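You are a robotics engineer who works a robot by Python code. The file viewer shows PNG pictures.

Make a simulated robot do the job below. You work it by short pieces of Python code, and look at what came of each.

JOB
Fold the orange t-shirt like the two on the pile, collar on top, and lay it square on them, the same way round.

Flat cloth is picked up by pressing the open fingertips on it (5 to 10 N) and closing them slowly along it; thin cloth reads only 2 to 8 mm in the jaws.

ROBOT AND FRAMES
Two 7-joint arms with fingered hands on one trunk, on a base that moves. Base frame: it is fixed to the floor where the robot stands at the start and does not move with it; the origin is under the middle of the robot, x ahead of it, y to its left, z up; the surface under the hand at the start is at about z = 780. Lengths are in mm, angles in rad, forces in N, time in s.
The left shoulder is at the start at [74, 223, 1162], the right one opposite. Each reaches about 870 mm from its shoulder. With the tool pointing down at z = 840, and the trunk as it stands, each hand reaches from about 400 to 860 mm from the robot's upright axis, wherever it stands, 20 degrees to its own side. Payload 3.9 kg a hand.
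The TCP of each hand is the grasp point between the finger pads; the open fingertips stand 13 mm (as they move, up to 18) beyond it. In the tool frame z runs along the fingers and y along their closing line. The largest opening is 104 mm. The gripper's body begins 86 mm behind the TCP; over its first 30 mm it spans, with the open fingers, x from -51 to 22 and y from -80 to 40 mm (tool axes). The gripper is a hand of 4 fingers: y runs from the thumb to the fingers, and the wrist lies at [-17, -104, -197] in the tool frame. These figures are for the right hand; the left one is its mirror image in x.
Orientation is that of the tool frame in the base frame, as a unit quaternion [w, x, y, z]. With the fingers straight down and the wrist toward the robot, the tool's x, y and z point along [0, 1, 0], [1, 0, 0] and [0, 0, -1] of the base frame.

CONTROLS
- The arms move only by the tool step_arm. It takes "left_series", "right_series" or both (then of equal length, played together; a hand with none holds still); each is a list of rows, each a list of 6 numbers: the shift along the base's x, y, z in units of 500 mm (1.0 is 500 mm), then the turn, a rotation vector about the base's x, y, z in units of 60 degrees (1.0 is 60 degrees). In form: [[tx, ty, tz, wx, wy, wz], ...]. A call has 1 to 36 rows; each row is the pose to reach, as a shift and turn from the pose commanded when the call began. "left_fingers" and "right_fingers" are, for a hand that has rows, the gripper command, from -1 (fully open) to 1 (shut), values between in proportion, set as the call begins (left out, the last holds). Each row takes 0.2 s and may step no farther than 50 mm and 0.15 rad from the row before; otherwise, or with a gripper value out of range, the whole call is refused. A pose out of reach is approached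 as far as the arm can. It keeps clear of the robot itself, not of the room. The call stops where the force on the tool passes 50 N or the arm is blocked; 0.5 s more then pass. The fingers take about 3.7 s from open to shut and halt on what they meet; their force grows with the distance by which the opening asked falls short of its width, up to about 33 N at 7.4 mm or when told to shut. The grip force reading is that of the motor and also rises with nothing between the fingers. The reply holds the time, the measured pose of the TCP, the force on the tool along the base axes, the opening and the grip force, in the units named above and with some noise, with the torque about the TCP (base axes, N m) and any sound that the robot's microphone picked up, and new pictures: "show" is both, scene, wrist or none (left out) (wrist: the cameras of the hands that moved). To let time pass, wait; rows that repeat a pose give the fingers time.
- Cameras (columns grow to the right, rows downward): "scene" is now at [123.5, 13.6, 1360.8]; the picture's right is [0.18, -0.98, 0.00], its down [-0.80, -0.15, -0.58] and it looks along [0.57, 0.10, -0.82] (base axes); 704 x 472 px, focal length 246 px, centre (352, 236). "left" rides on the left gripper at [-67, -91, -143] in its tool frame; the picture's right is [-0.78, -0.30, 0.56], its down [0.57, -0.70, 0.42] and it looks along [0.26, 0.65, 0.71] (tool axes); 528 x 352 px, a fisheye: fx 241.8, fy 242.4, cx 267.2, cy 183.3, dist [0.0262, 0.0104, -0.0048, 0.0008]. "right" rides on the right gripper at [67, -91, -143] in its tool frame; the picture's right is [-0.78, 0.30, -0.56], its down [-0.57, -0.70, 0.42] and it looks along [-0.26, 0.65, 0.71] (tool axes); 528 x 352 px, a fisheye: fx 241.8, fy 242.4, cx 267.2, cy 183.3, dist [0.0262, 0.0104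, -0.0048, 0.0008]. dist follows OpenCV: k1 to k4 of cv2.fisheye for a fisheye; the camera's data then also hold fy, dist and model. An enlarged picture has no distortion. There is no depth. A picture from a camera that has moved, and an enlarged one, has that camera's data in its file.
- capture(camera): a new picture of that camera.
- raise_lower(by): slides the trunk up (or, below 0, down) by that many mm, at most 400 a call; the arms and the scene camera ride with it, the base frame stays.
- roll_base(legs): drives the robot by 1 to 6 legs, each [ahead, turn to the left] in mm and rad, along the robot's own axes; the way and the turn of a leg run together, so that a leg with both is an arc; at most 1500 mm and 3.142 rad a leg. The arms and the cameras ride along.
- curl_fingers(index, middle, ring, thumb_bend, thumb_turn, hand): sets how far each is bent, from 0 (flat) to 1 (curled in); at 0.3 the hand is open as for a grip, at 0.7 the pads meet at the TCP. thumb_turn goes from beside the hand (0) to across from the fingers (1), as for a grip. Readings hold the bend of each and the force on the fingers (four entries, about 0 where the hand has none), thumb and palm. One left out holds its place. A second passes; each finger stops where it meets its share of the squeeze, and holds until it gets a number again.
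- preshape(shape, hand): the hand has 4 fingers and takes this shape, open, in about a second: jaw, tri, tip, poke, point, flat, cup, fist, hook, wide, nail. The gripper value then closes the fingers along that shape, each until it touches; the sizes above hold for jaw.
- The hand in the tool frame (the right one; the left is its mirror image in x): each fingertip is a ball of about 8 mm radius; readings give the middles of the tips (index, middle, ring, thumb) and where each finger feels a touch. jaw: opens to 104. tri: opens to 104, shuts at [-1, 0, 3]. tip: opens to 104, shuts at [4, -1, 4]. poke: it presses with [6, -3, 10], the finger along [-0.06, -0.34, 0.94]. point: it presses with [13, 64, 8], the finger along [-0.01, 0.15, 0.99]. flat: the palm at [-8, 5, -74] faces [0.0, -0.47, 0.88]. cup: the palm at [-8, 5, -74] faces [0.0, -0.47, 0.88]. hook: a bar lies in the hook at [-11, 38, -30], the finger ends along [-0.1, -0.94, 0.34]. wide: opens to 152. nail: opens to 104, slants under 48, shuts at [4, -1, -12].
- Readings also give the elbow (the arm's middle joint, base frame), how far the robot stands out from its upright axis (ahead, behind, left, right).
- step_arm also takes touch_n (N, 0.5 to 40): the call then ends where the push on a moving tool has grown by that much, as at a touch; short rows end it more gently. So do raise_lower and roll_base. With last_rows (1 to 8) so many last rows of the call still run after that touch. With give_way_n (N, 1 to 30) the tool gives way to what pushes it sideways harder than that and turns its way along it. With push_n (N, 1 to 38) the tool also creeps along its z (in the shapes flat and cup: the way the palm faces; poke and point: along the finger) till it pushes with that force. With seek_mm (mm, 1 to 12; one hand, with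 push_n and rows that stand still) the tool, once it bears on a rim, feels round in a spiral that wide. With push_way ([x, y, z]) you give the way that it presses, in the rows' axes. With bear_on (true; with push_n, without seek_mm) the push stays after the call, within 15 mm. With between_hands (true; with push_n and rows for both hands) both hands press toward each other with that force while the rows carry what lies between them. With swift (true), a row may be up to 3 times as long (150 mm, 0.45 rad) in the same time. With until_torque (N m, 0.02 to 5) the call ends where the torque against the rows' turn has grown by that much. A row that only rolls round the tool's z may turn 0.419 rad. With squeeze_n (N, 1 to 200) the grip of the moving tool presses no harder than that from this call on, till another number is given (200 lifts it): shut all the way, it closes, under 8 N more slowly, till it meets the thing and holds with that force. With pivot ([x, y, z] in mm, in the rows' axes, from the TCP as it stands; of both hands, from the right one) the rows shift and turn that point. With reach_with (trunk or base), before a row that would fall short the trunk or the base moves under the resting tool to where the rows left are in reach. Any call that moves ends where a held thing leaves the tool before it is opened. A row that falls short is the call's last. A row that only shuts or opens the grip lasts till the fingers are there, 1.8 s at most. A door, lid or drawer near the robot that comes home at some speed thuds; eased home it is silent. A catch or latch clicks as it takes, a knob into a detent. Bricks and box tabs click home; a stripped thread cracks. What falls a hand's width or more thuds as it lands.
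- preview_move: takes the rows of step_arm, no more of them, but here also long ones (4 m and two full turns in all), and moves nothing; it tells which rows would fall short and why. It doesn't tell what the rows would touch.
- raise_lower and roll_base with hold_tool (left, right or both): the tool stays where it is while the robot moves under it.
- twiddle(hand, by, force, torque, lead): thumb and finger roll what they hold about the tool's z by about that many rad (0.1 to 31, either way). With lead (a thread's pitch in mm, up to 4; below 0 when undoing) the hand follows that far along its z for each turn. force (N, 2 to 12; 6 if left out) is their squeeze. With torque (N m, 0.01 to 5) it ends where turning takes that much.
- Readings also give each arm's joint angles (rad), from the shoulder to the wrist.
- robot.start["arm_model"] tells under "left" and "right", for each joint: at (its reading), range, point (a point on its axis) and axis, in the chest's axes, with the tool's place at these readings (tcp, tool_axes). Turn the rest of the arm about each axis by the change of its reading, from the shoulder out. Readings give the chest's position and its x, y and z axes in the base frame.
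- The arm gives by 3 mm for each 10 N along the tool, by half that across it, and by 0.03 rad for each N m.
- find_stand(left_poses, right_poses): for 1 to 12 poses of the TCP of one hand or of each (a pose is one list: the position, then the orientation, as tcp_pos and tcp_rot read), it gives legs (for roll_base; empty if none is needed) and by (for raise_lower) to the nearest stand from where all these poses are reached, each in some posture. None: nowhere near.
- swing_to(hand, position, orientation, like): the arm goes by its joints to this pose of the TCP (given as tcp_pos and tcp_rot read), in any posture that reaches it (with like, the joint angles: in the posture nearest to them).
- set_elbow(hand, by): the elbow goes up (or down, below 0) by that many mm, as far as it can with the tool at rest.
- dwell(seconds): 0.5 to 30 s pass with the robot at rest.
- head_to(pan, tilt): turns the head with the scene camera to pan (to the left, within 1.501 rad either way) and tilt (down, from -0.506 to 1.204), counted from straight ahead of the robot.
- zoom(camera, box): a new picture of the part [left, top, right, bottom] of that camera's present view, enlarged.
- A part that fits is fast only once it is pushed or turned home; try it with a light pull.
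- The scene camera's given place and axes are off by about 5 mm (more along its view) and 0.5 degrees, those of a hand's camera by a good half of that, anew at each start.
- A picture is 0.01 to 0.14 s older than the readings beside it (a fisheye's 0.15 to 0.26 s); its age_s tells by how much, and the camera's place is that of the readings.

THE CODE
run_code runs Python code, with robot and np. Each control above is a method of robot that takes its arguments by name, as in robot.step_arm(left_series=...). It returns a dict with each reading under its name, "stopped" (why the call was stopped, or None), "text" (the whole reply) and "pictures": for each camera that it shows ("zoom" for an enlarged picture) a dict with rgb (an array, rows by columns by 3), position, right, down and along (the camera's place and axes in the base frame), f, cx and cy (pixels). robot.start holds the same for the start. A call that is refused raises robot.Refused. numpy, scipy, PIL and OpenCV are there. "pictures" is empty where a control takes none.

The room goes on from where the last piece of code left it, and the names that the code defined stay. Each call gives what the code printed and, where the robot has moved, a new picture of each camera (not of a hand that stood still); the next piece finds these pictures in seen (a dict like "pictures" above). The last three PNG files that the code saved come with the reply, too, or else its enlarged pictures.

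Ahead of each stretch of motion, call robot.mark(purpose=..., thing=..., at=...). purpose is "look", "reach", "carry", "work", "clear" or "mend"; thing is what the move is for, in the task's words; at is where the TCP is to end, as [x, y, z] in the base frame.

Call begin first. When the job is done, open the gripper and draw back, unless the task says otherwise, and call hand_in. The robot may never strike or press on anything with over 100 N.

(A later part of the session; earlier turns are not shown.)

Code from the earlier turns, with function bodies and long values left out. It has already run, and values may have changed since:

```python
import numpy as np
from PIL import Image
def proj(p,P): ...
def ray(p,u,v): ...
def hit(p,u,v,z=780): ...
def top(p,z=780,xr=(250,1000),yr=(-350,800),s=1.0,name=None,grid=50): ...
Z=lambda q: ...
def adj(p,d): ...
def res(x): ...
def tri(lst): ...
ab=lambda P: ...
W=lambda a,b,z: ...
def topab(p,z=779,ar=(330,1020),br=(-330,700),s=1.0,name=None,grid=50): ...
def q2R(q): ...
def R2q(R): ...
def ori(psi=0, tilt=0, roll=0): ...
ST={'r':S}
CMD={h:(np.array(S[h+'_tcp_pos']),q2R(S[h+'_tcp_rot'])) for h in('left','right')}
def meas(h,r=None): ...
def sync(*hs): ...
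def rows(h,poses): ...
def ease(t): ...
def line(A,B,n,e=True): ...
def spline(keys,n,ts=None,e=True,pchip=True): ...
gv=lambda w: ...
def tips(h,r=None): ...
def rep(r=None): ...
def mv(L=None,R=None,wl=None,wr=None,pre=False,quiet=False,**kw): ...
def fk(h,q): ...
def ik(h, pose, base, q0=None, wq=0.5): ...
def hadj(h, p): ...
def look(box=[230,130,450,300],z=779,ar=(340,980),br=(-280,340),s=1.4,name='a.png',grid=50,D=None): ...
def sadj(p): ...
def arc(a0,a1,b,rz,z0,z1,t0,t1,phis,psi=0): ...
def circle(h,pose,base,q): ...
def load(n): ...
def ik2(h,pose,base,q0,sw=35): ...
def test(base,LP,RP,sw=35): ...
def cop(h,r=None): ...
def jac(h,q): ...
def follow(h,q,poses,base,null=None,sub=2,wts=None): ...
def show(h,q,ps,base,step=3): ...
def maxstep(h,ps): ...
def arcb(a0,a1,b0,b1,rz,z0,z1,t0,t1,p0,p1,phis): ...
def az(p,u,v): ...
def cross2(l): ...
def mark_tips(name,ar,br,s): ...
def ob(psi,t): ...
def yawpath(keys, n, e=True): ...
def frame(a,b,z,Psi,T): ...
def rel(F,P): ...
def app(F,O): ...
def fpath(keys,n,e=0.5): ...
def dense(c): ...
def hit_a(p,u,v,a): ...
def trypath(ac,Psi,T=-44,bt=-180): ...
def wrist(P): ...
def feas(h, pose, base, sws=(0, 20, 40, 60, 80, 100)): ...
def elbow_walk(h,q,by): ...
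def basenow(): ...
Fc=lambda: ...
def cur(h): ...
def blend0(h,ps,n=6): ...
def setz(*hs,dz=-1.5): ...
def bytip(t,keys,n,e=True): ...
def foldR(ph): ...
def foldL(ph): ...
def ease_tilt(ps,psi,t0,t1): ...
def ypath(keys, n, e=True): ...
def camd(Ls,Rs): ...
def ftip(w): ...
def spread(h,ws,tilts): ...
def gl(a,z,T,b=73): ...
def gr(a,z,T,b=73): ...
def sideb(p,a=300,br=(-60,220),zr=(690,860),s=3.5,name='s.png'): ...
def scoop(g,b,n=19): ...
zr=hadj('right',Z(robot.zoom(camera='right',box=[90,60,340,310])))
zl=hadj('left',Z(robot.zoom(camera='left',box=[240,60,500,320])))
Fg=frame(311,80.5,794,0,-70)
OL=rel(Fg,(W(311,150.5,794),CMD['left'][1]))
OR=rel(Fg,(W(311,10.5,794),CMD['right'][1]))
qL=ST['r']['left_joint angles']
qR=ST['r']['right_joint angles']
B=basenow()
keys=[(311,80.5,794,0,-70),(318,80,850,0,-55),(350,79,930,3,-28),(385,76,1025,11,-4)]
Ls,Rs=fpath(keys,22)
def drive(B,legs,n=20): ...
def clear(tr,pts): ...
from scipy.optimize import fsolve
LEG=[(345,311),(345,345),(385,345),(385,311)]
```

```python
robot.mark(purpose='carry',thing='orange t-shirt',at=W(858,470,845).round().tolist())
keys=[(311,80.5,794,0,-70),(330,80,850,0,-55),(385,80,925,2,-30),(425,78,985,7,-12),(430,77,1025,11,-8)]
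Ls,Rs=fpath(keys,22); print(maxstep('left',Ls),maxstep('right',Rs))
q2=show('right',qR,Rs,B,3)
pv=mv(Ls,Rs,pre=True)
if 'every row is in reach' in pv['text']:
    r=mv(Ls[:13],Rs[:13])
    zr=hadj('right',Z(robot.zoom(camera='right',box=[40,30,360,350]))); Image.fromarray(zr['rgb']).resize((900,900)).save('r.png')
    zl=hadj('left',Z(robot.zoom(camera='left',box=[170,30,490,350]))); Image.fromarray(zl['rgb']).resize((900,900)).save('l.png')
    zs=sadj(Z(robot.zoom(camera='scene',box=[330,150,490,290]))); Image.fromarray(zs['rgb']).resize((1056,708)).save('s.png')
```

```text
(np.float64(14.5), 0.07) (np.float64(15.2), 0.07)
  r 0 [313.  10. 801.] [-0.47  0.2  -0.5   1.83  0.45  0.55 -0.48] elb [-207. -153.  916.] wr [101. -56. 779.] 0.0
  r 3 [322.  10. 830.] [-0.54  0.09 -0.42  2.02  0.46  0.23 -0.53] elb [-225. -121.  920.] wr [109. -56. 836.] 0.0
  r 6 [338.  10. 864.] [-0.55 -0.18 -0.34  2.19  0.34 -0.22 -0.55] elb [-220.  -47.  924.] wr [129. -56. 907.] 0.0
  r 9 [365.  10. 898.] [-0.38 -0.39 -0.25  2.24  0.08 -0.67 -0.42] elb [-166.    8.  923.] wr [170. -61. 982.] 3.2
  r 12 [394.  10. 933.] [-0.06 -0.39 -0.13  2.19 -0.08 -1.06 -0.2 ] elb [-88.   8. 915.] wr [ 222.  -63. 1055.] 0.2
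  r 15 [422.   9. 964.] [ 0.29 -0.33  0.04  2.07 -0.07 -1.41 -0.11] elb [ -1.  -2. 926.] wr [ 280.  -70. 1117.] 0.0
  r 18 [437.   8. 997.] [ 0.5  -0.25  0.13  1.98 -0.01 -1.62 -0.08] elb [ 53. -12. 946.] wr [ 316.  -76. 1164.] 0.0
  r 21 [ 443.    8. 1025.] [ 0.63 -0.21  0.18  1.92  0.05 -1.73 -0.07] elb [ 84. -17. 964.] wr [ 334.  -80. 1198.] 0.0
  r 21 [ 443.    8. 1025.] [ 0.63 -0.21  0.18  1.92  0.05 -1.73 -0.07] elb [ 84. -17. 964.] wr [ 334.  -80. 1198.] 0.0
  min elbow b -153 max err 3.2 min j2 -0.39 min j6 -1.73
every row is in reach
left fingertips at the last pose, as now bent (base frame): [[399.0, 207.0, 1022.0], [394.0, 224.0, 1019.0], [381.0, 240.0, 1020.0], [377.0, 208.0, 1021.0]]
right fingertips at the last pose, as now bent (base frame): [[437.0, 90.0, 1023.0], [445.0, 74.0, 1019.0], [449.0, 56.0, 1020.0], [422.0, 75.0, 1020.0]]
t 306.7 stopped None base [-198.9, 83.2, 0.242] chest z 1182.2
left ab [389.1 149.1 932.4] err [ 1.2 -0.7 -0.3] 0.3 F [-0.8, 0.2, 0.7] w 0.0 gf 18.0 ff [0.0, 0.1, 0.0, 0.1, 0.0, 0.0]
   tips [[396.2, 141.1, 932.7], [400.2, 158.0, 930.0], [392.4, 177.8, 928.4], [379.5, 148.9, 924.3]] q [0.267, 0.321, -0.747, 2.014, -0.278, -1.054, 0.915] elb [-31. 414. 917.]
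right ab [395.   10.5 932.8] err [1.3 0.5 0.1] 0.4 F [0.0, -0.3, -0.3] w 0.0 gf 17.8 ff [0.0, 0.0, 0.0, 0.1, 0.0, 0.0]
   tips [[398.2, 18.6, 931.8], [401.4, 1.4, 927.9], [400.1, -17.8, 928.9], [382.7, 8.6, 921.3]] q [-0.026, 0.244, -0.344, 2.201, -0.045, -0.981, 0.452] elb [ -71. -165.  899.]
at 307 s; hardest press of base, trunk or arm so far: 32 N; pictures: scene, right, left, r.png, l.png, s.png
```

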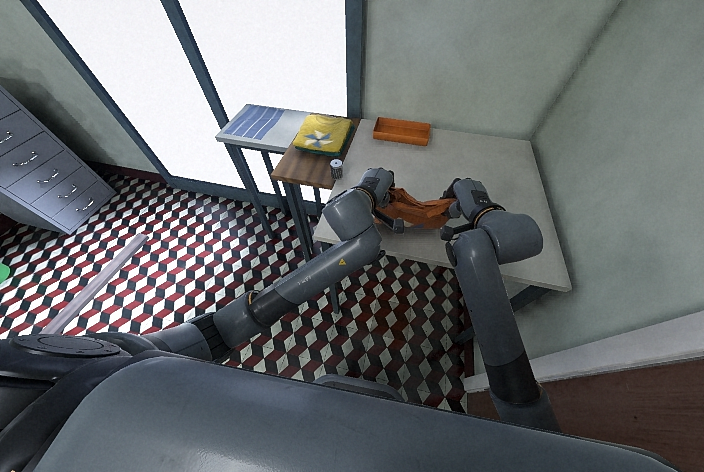

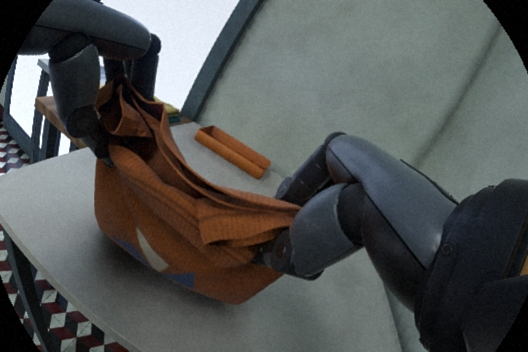

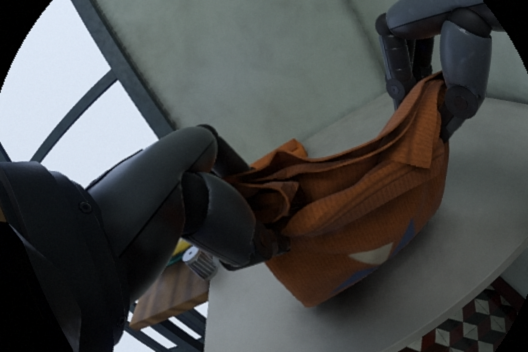

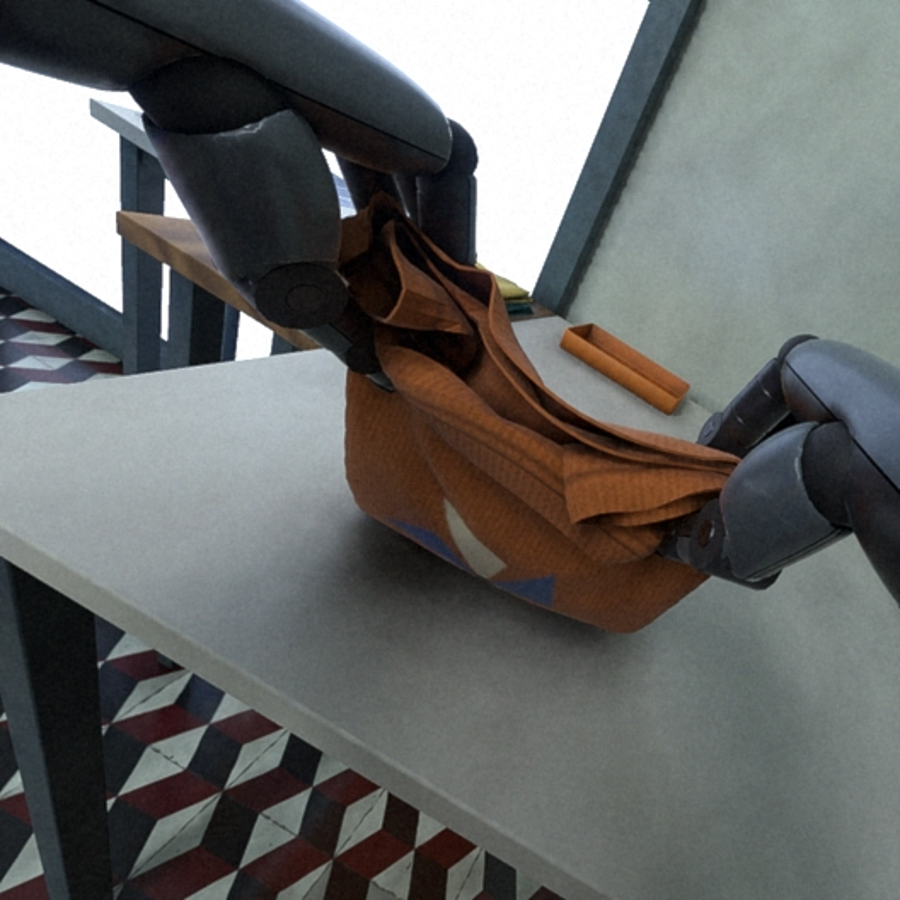

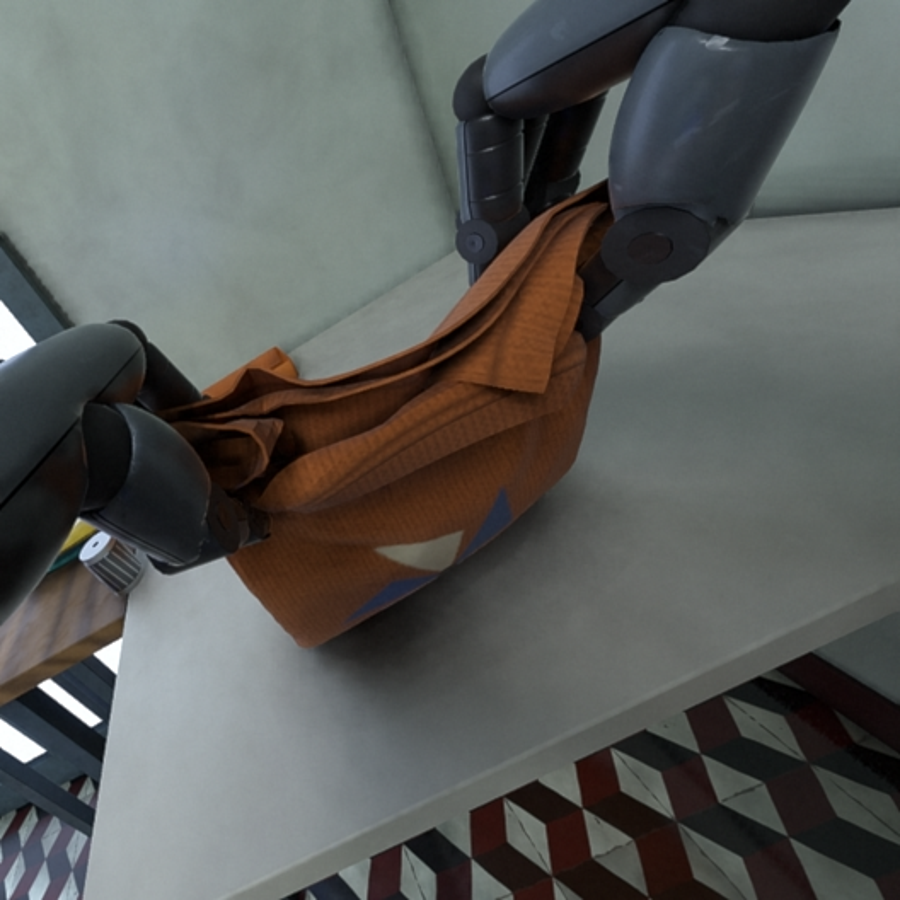

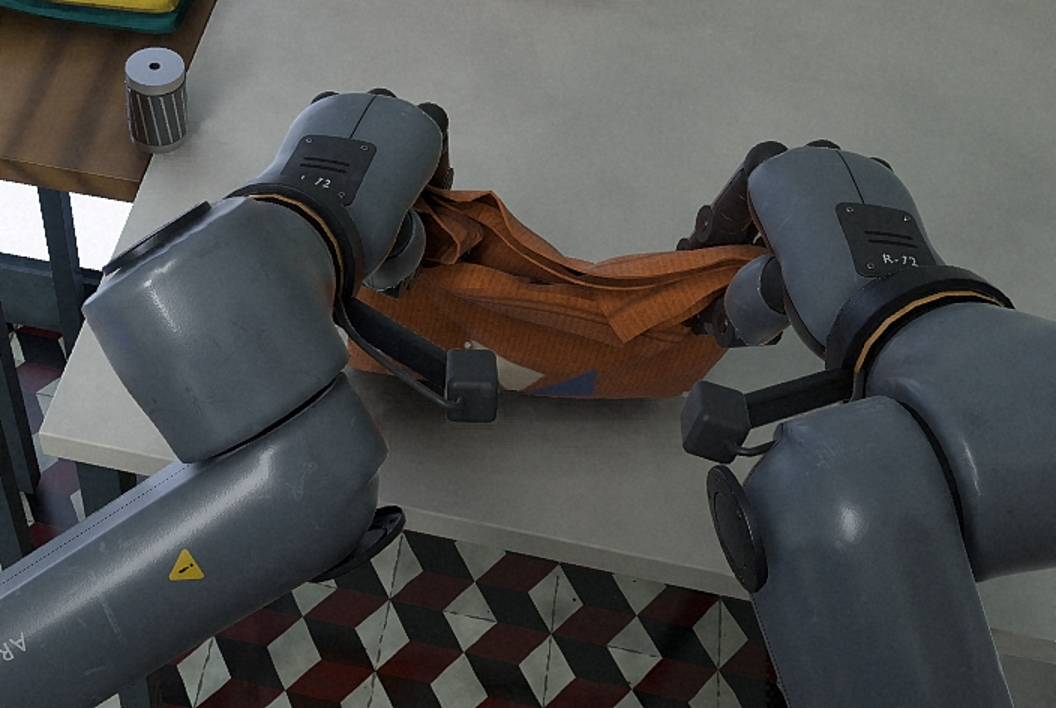

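```python
r=mv(Ls[13:],Rs[13:])
zr=hadj('right',Z(robot.zoom(camera='right',box=[40,30,360,350]))); Image.fromarray(zr['rgb']).resize((900,900)).save('r.png')
zl=hadj('left',Z(robot.zoom(camera='left',box=[170,30,490,350]))); Image.fromarray(zl['rgb']).resize((900,900)).save('l.png')
zs=sadj(Z(robot.zoom(camera='scene',box=[330,110,490,270]))); Image.fromarray(zs['rgb']).resize((1056,708)).save('s.png')
```

```text
t 309.2 stopped None base [-198.9, 83.2, 0.242] chest z 1181.8
left ab [ 417.3  145.4 1024.9] err [ 0.7 -0.4 -0.1] 0.3 F [-0.2, -0.1, 0.3] w 0.0 gf 18.1 ff [0.0, 0.1, 0.1, 0.0, 0.0, 0.0]
   tips [[425.3, 138.4, 1023.0], [424.5, 155.4, 1019.6], [414.8, 173.8, 1019.5], [405.9, 144.6, 1019.5]] q [0.693, 0.201, -0.579, 1.906, 0.124, -1.644, 0.941] elb [ 85. 371. 978.]
right ab [ 444.     9.  1024.8] err [ 0.7  0.7 -0.2] 0.3 F [0.1, -0.2, -0.4] w 0.0 gf 18.3 ff [0.0, 0.0, 0.0, 0.0, 0.1, 0.1]
   tips [[445.4, 17.4, 1022.6], [450.5, 0.2, 1019.7], [451.9, -18.5, 1019.9], [428.1, 4.1, 1018.2]] q [0.525, 0.337, -0.141, 2.0, 0.489, -1.587, 0.38] elb [  91. -167.  962.]
at 310 s; hardest press of base, trunk or arm so far: 32 N; pictures: scene, right, left, r.png, l.png, s.png
```

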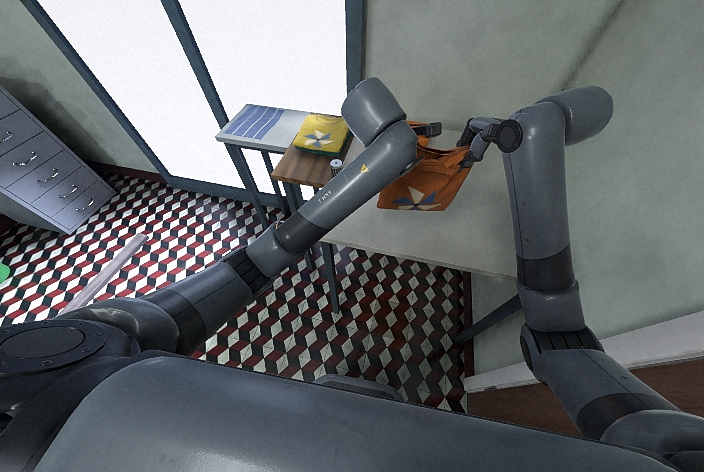

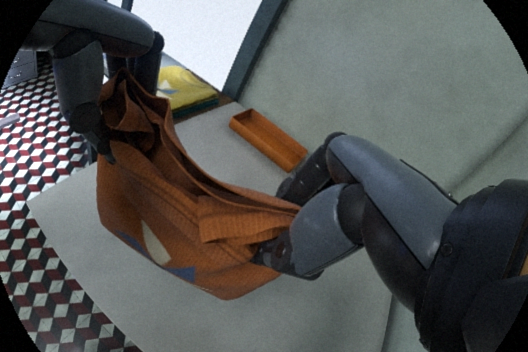

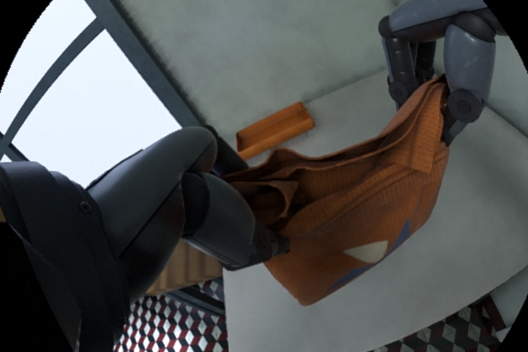

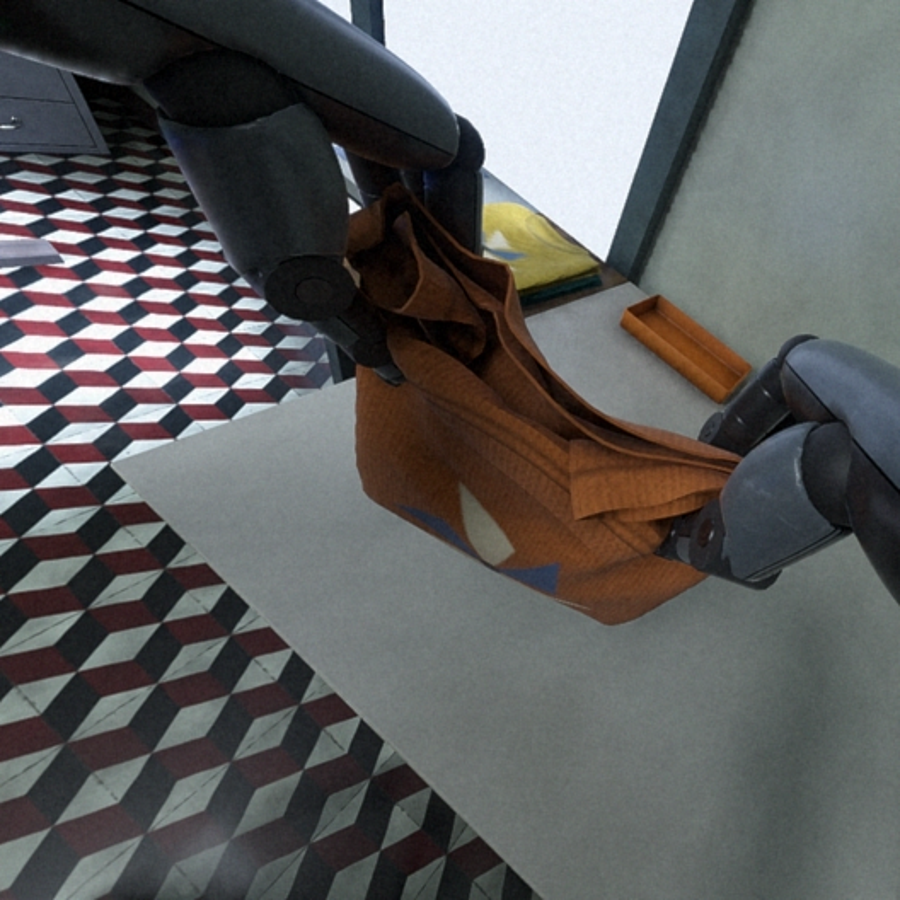

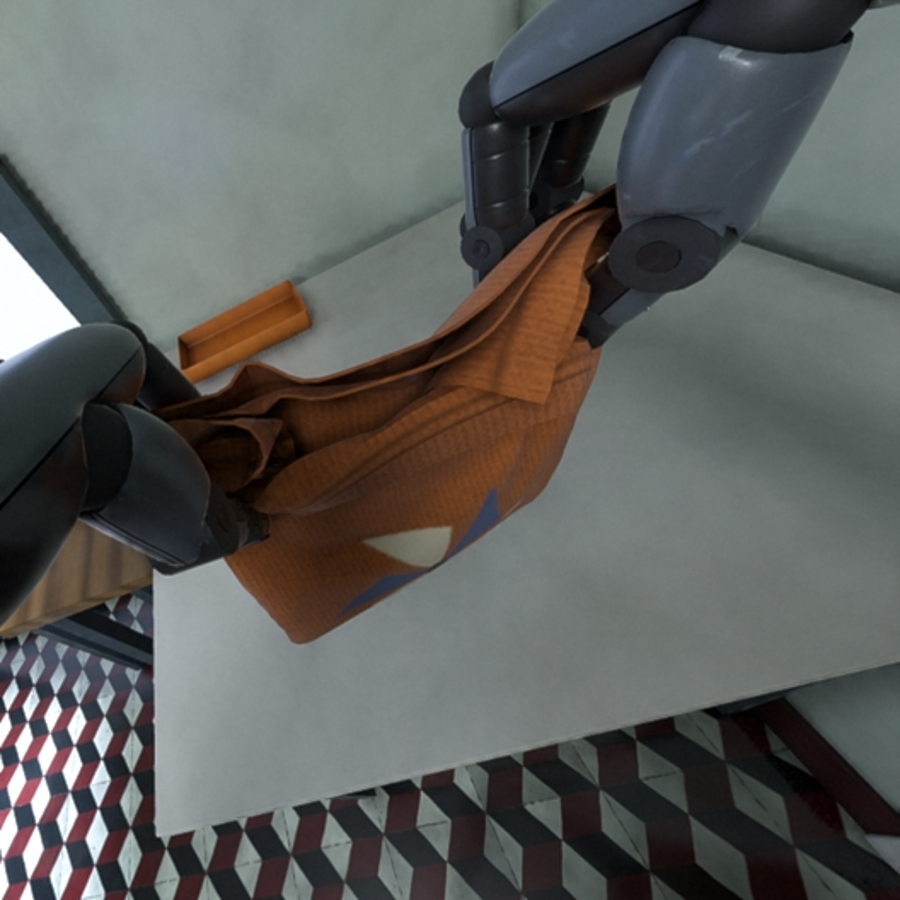

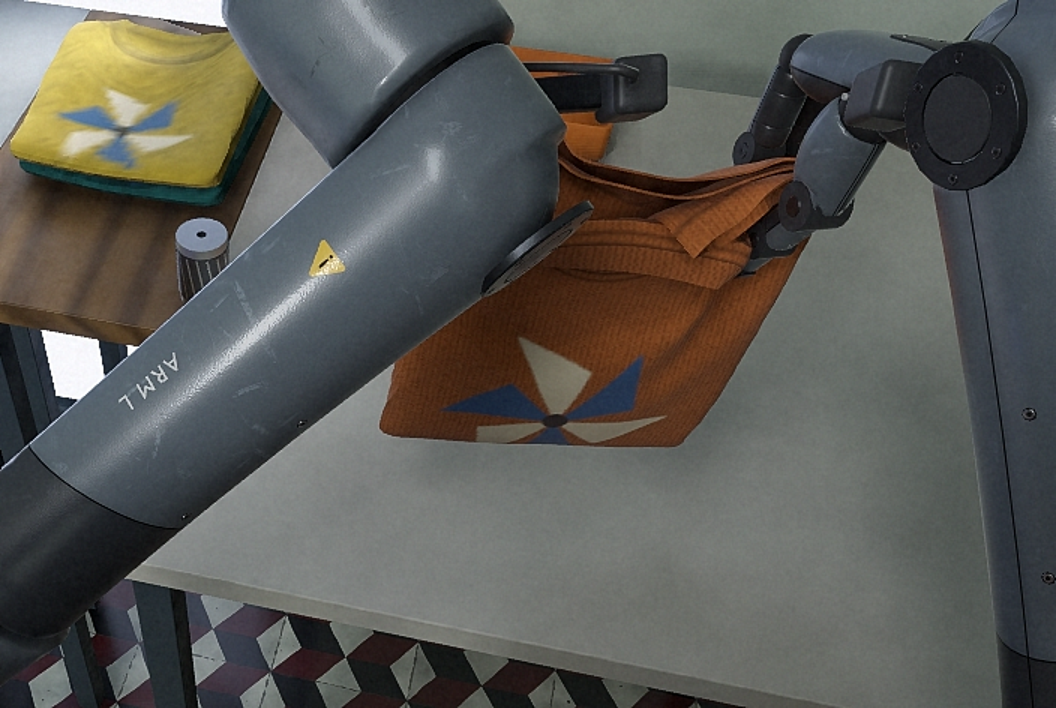

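```python
k=528/900; ks=704/1056
for n,pr_,pl_,ps in [('bottom L',(368,497),(300,642),(383,432)),('bottom R',(612,624),(540,495),(682,445)),('star',(498,571),(432,566),(555,421))]:
    P,e=tri([(zr,pr_[0]*k,pr_[1]*k),(zl,pl_[0]*k,pl_[1]*k),(zs,ps[0]*ks,ps[1]*ks)]); print(n,np.round(ab(P),1),e)
pile0=look(box=[270,100,380,175],z=807,ar=(640,980),br=(320,620),s=3,grid=20,name='p0.png')
B=basenow(); tr=drive(B,[(150,1.245),(254,0),(300,-1.425)],n=6)
Fc0=np.array([430-B[0],77-B[1]]); c,s=np.cos(np.radians(B[2])),np.sin(np.radians(B[2])); loc=np.array([c*Fc0[0]+s*Fc0[1],-s*Fc0[0]+c*Fc0[1]]); print(loc)
print([np.round([a+loc[0]*np.cos(h)-loc[1]*np.sin(h),b+loc[0]*np.sin(h)+loc[1]*np.cos(h)]).tolist() for a,b,h in tr])
```

```text
bottom L [402.3 171.3 868.4] [0.8, 1.0, 0.4]
bottom R [446.7 -13.7 860.5] [4.4, 4.1, 2.3]
star [414.4  70.6 891. ] [1.5, 1.9, 0.8]
[606.76989386 -79.72346566]
[[430.0, 77.0], [448.0, 208.0], [440.0, 340.0], [404.0, 468.0], [342.0, 585.0], [258.0, 687.0], [155.0, 769.0], [165.0, 810.0], [176.0, 851.0], [186.0, 892.0], [197.0, 933.0], [207.0, 974.0], [218.0, 1015.0], [363.0, 993.0], [499.0, 936.0], [617.0, 849.0], [712.0, 737.0], [778.0, 605.0], [811.0, 462.0]]
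at 311 s; hardest press of base, trunk or arm so far: 32 N; pictures: p0.png
```

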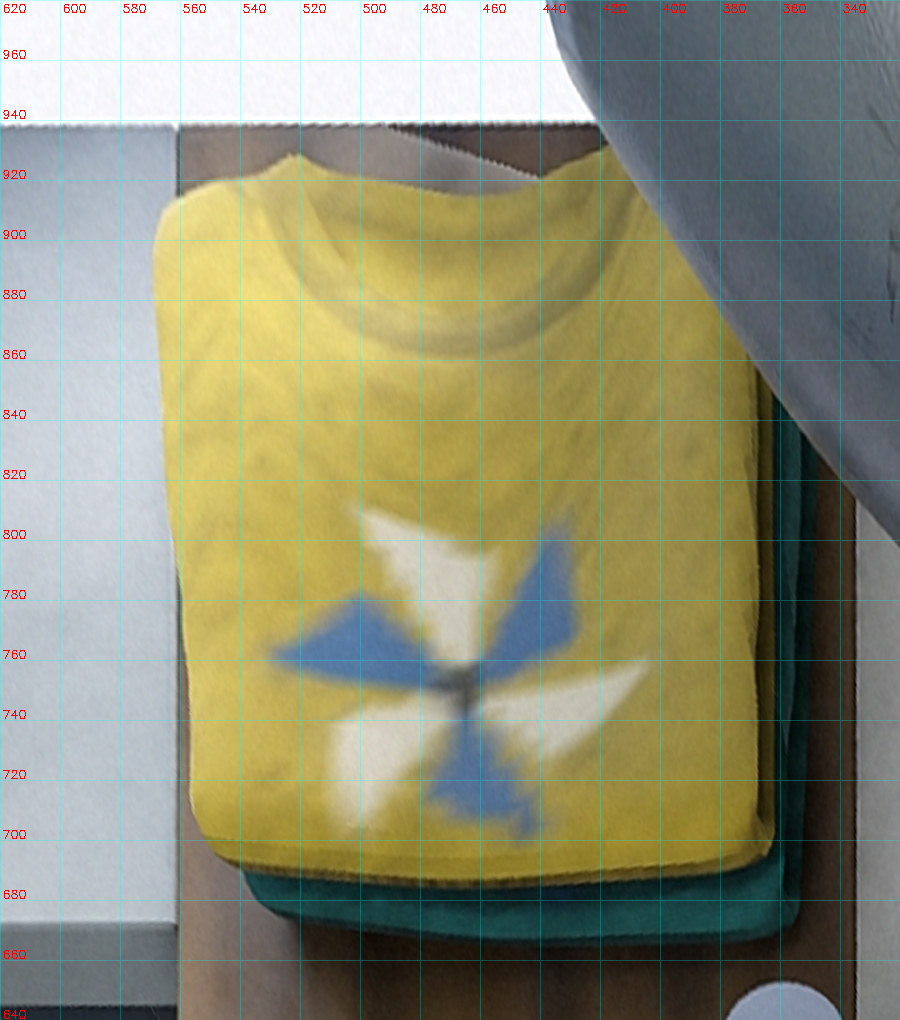

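```python
d1,d3=150,280
def f(v):
    tr=drive(B,[(d1,v[0]),(v[1],0),(d3,np.radians(-6-B[2])-v[0])]); return tr[-1,:2]-[190,600]
v=fsolve(f,[1.1,300]); legs=[[d1,round(float(v[0]),3)],[round(float(v[1])),0],[d3,round(float(np.radians(-6-B[2])-v[0]),3)]]
print(legs,round(clear(drive(B,legs),LEG)))
r=robot.roll_base(legs=legs); ST['r']=r; sync(); rep(r); print(basenow())
Fn=Fc(); print(Fn)
zs=sadj(Z(robot.zoom(camera='scene',box=[300,90,520,290]))); Image.fromarray(zs['rgb']).resize((1056,708)).save('s.png')
zr=hadj('right',Z(robot.zoom(camera='right',box=[40,30,360,350]))); Image.fromarray(zr['rgb']).resize((900,900)).save('r.png')
zl=hadj('left',Z(robot.zoom(camera='left',box=[170,30,490,350]))); Image.fromarray(zl['rgb']).resize((900,900)).save('l.png')
```

```text
[[150, 1.272], [255, 0], [280, -1.452]] 40
t 320.5 stopped None base [83.7, 616.0, 0.066] chest z 1181.7
left ab [ 780.   528.  1024.2] err [0. 0. 0.] 0.0 F [-0.3, 0.0, 0.4] w 0.0 gf 18.0 ff [0.1, 0.0, 0.0, 0.0, 0.0, 0.1]
   tips [[786.7, 519.8, 1022.2], [789.3, 537.3, 1018.5], [783.2, 555.8, 1019.1], [768.6, 529.3, 1018.8]] q [0.695, 0.201, -0.585, 1.904, 0.12, -1.648, 0.939] elb [492. 807. 978.]
right ab [ 783.1  388.6 1025.1] err [0. 0. 0.] 0.0 F [0.2, 0.0, -0.3] w 0.0 gf 18.0 ff [0.0, 0.0, 0.0, 0.1, 0.0, 0.0]
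   tips [[786.0, 396.6, 1022.9], [789.0, 379.9, 1018.5], [786.1, 360.2, 1020.2], [768.1, 386.7, 1019.9]] q [0.527, 0.337, -0.141, 2.0, 0.489, -1.588, 0.384] elb [405. 276. 962.]
(np.float64(185.06702368082446), np.float64(597.21913628577), np.float64(-5.608485390469851), np.float64(1181.7))
[ 695.7   580.4  1024.65]
at 320 s; hardest press of base, trunk or arm so far: 32 N; pictures: scene, right, left, s.png, r.png, l.png
```

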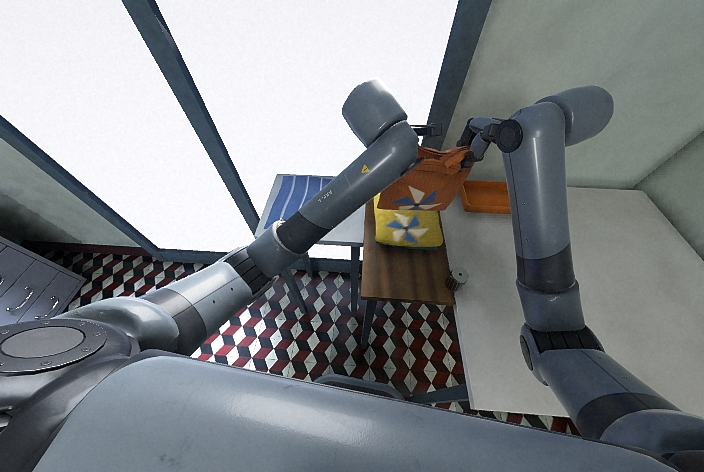

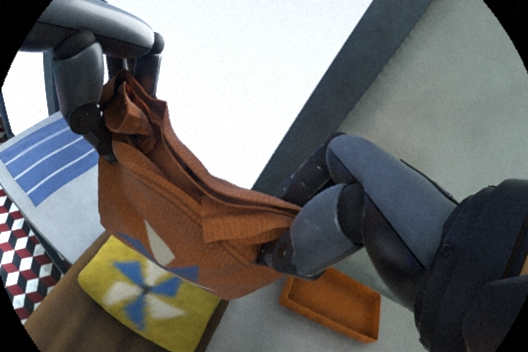

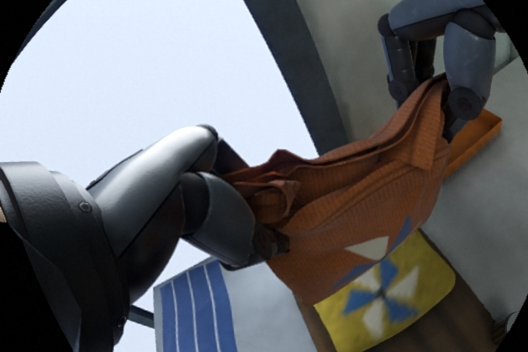

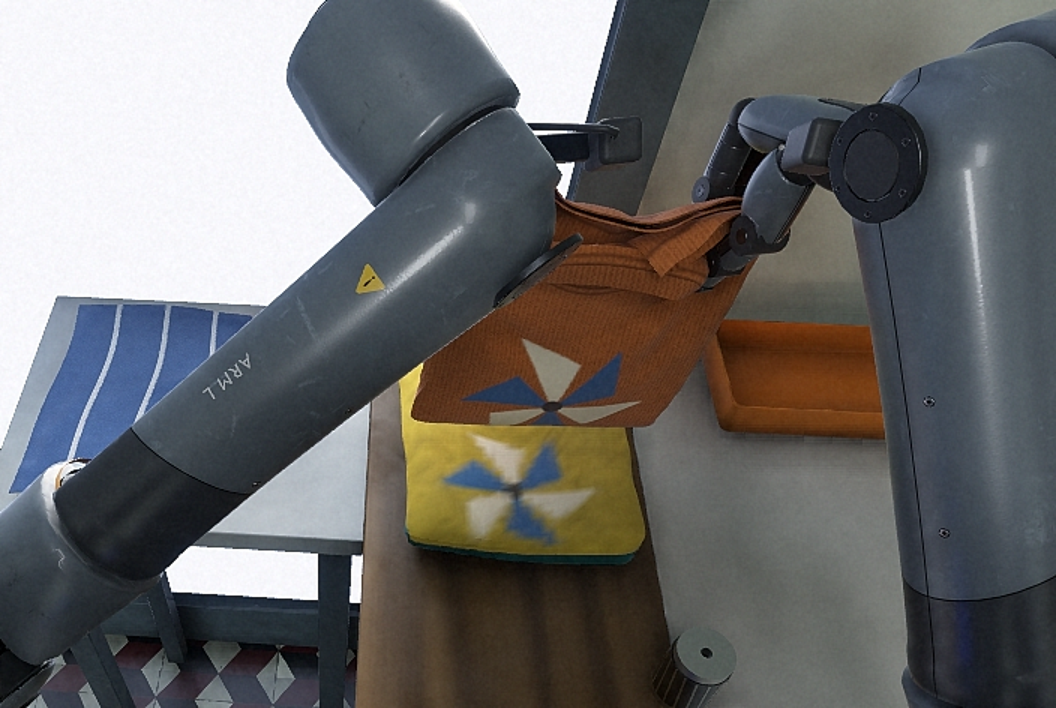

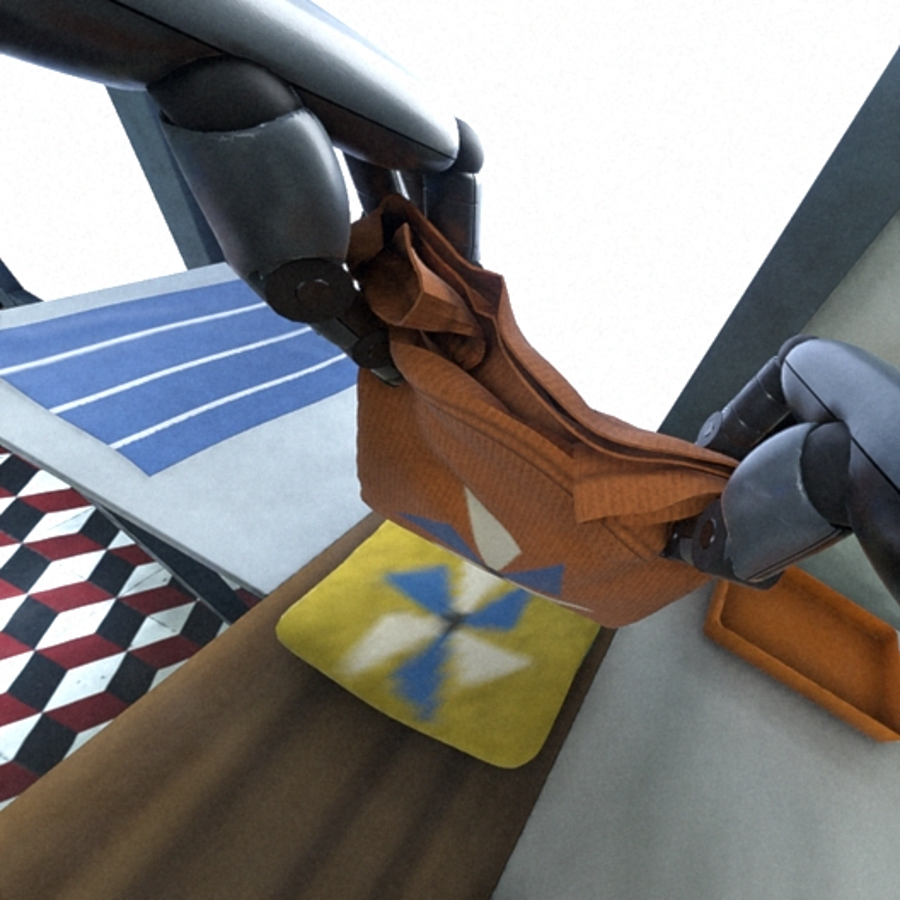

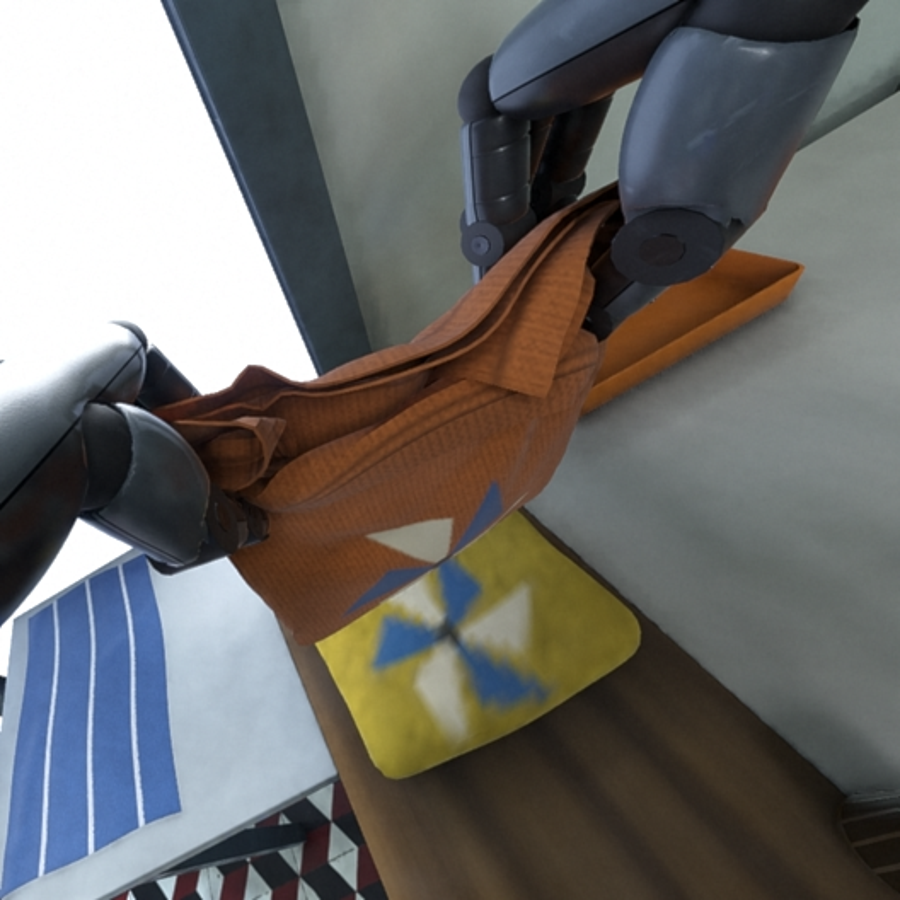

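```python
k=528/900; ks=704/1056
for n,pr_,pl_,ps in [('pile star',(452,622),(447,634),(516,490)),('orange star',(500,573),(449,558),(553,406)),('bottom L',(366,500),(302,643),(414,420)),('bottom R',(615,628),(535,498),(655,426))]:
    P,e=tri([(zr,pr_[0]*k,pr_[1]*k),(zl,pl_[0]*k,pl_[1]*k),(zs,ps[0]*ks,ps[1]*ks)]); print(n,np.round(ab(P),1),e)
topab(zr,z=803,ar=(640,860),br=(320,620),s=3,name='r.png',grid=20); topab(zl,z=803,ar=(640,860),br=(320,620),s=3,name='l.png',grid=20)
pile1=look(box=[360,190,470,270],z=803,ar=(640,860),br=(320,620),s=3,grid=20,name='s.png')
print(ab(zr['position']),ab(zl['position']),ab(pile1['position']))
```

```text
pile star [747.3 466.9 811.8] [1.3, 0.9, 0.4]
orange star [761.6 450.6 897.6] [1.9, 4.5, 3.6]
bottom L [768.7 555.5 867.2] [1.4, 0.4, 1.3]
bottom R [784.3 364.2 855.5] [2.9, 3.6, 1.2]
[ 669.01655051  415.62531141 1166.70949436] [ 665.67701902  497.46873135 1162.25803453] [ 309.3852174   594.78027239 1379.88542131]
at 320 s; hardest press of base, trunk or arm so far: 32 N; pictures: r.png, l.png, s.png
```

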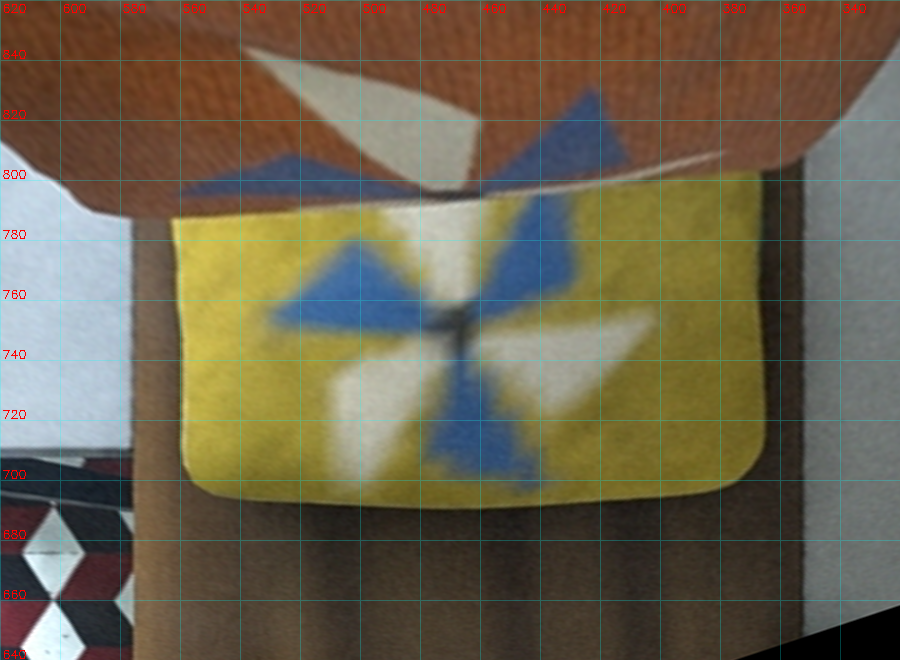

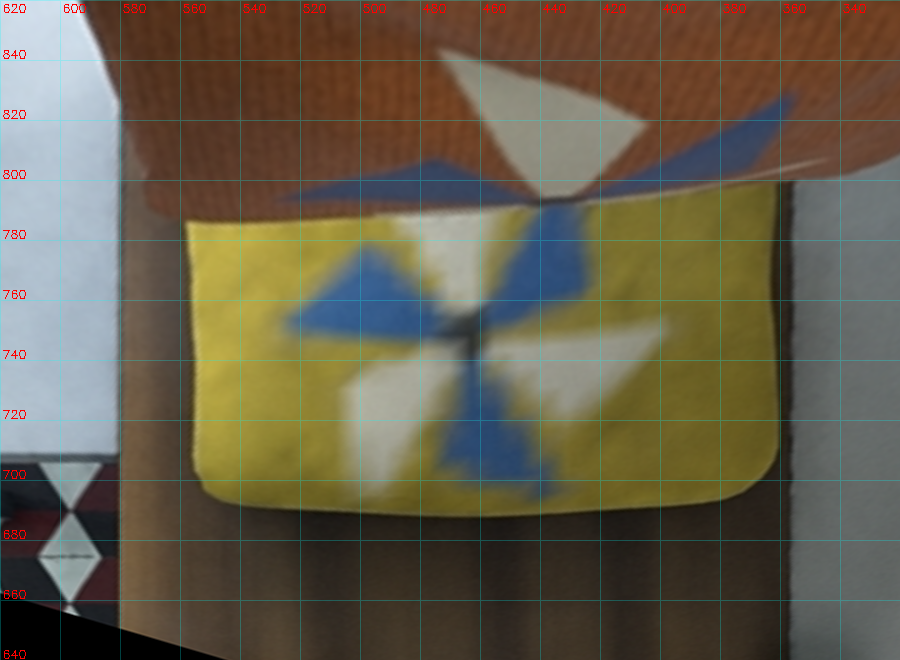

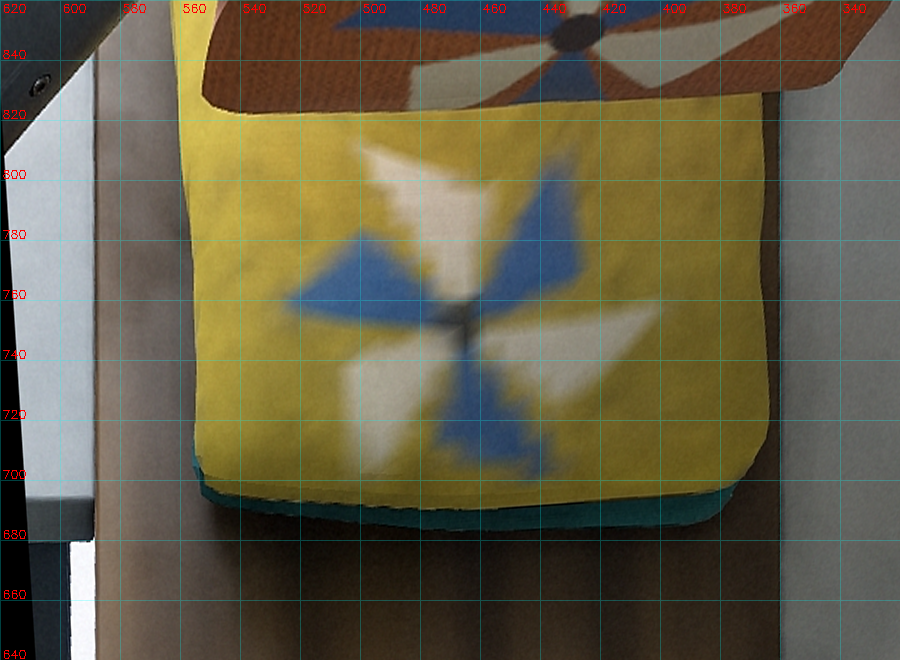

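```python
robot.mark(purpose='carry',thing='orange t-shirt',at=W(853,466,845).round().tolist())
Fnow=frame(781.5,458.3,1024.6,1.3,-8)
print([ (np.round(ab(app(Fnow,O)[0]-CMD[h][0]),1),round(np.degrees((app(Fnow,O)[1]*CMD[h][1].inv()).magnitude()),2)) for h,O in(('left',OL),('right',OR))])
keysA=[(781.5,458.3,1024.6,1.3,-8),(725,459,1012,1,-9),(704,459.5,992,0.5,-9)]
La,Ra=fpath(keysA,10)
keysB=[(704,459.5,992,0.5,-9),(705,459.5,980,0.5,-8),(714,460,968,1,-6),(745,461,941,2,-1),(788,463,905,3,5)]
Lb,Rb=fpath(keysB,13)
q1=show('left',ST['r']['left_joint angles'],La+Lb,basenow(),6); q2=show('right',ST['r']['right_joint angles'],Ra+Rb,basenow(),6)
pv=mv(La+Lb,Ra+Rb,pre=True)
if 'every row is in reach' in pv['text']:
    r=mv(La,Ra)
    zr=hadj('right',Z(robot.zoom(camera='right',box=[40,30,360,350]))); zl=hadj('left',Z(robot.zoom(camera='left',box=[170,30,490,350])))
    zs=sadj(Z(robot.zoom(camera='scene',box=[340,130,500,280]))); Image.fromarray(zs['rgb']).resize((1056,708)).save('s.png')
    topab(zr,z=810,ar=(620,840),br=(320,620),s=3,name='r.png',grid=20); topab(zl,z=810,ar=(620,840),br=(320,620),s=3,name='l.png',grid=20)
```

```text
[(array([-0.1,  0.3,  0.4]), np.float64(0.32)), (array([-0. , -0.3, -0.5]), np.float64(0.54))]
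  l 0 [ 774.  528. 1024.] [ 0.68  0.2  -0.59  1.93  0.11 -1.66  0.95] elb [489. 808. 975.] wr [ 647.  592. 1197.] 0.0
  l 6 [ 719.  529. 1009.] [ 0.56  0.22 -0.69  2.1   0.01 -1.71  0.99] elb [460. 821. 951.] wr [ 590.  593. 1180.] 0.0
  l 12 [710. 530. 971.] [ 0.48  0.23 -0.72  2.09  0.   -1.65  1.01] elb [441. 830. 939.] wr [ 589.  594. 1147.] 0.0
  l 18 [759. 532. 927.] [ 0.54  0.2  -0.63  1.85  0.14 -1.58  0.98] elb [457. 819. 949.] wr [ 662.  594. 1118.] 0.0
  l 22 [784. 533. 905.] [ 0.59  0.19 -0.6   1.72  0.21 -1.53  0.96] elb [467. 812. 957.] wr [ 699.  595. 1102.] 0.0
  min elbow b 808 max err 0.0 min j2 0.19 min j6 -1.71
  r 0 [ 777.  388. 1024.] [ 0.51  0.34 -0.14  2.02  0.5  -1.59  0.38] elb [401. 275. 959.] wr [ 654.  319. 1197.] 0.0
  r 6 [ 721.  389. 1009.] [ 0.33  0.33 -0.15  2.24  0.45 -1.62  0.39] elb [352. 273. 932.] wr [ 595.  321. 1180.] 0.0
  r 12 [712. 390. 971.] [ 0.25  0.33 -0.18  2.23  0.43 -1.57  0.38] elb [329. 275. 923.] wr [ 593.  322. 1147.] 0.0
  r 18 [765. 392. 927.] [ 0.41  0.32 -0.2   1.91  0.5  -1.54  0.34] elb [375. 279. 941.] wr [ 674.  322. 1118.] 0.0
  r 22 [792. 393. 905.] [ 0.5   0.31 -0.22  1.74  0.53 -1.51  0.32] elb [398. 284. 953.] wr [ 713.  323. 1102.] 0.0
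  min elbow b 273 max err 0.0 min j2 0.31 min j6 -1.62
every row is in reach
left fingertips at the last pose, as now bent (base frame): [[694.0, 647.0, 901.0], [692.0, 665.0, 897.0], [682.0, 682.0, 899.0], [674.0, 653.0, 903.0]]
right fingertips at the last pose, as now bent (base frame): [[716.0, 526.0, 903.0], [722.0, 510.0, 898.0], [724.0, 491.0, 899.0], [701.0, 512.0, 903.0]]
t 322.9 stopped None base [83.7, 616.0, 0.066] chest z 1181.7
left ab [703.2 529.6 991.8] err [-0.2  0.1 -0.2] 0.2 F [-0.3, -0.3, 0.2] w 0.0 gf 17.8 ff [0.1, 0.1, 0.0, 0.0, 0.0, 0.1]
   tips [[709.8, 521.3, 990.0], [712.8, 538.7, 986.3], [706.9, 557.3, 986.6], [691.9, 531.0, 986.2]] q [0.492, 0.227, -0.73, 2.142, -0.03, -1.681, 1.002] elb [443. 829. 940.]
right ab [704.6 389.6 992.1] err [0.  0.1 0.1] 0.3 F [0.2, 0.0, -0.1] w 0.0 gf 17.8 ff [0.1, 0.0, 0.1, 0.0, 0.0, 0.0]
   tips [[707.5, 397.6, 990.0], [710.6, 380.9, 985.6], [707.6, 361.1, 987.3], [689.7, 387.7, 986.7]] q [0.251, 0.333, -0.162, 2.29, 0.428, -1.59, 0.389] elb [329. 274. 923.]
at 323 s; hardest press of base, trunk or arm so far: 32 N; pictures: scene, right, left, s.png, r.png, l.png
```

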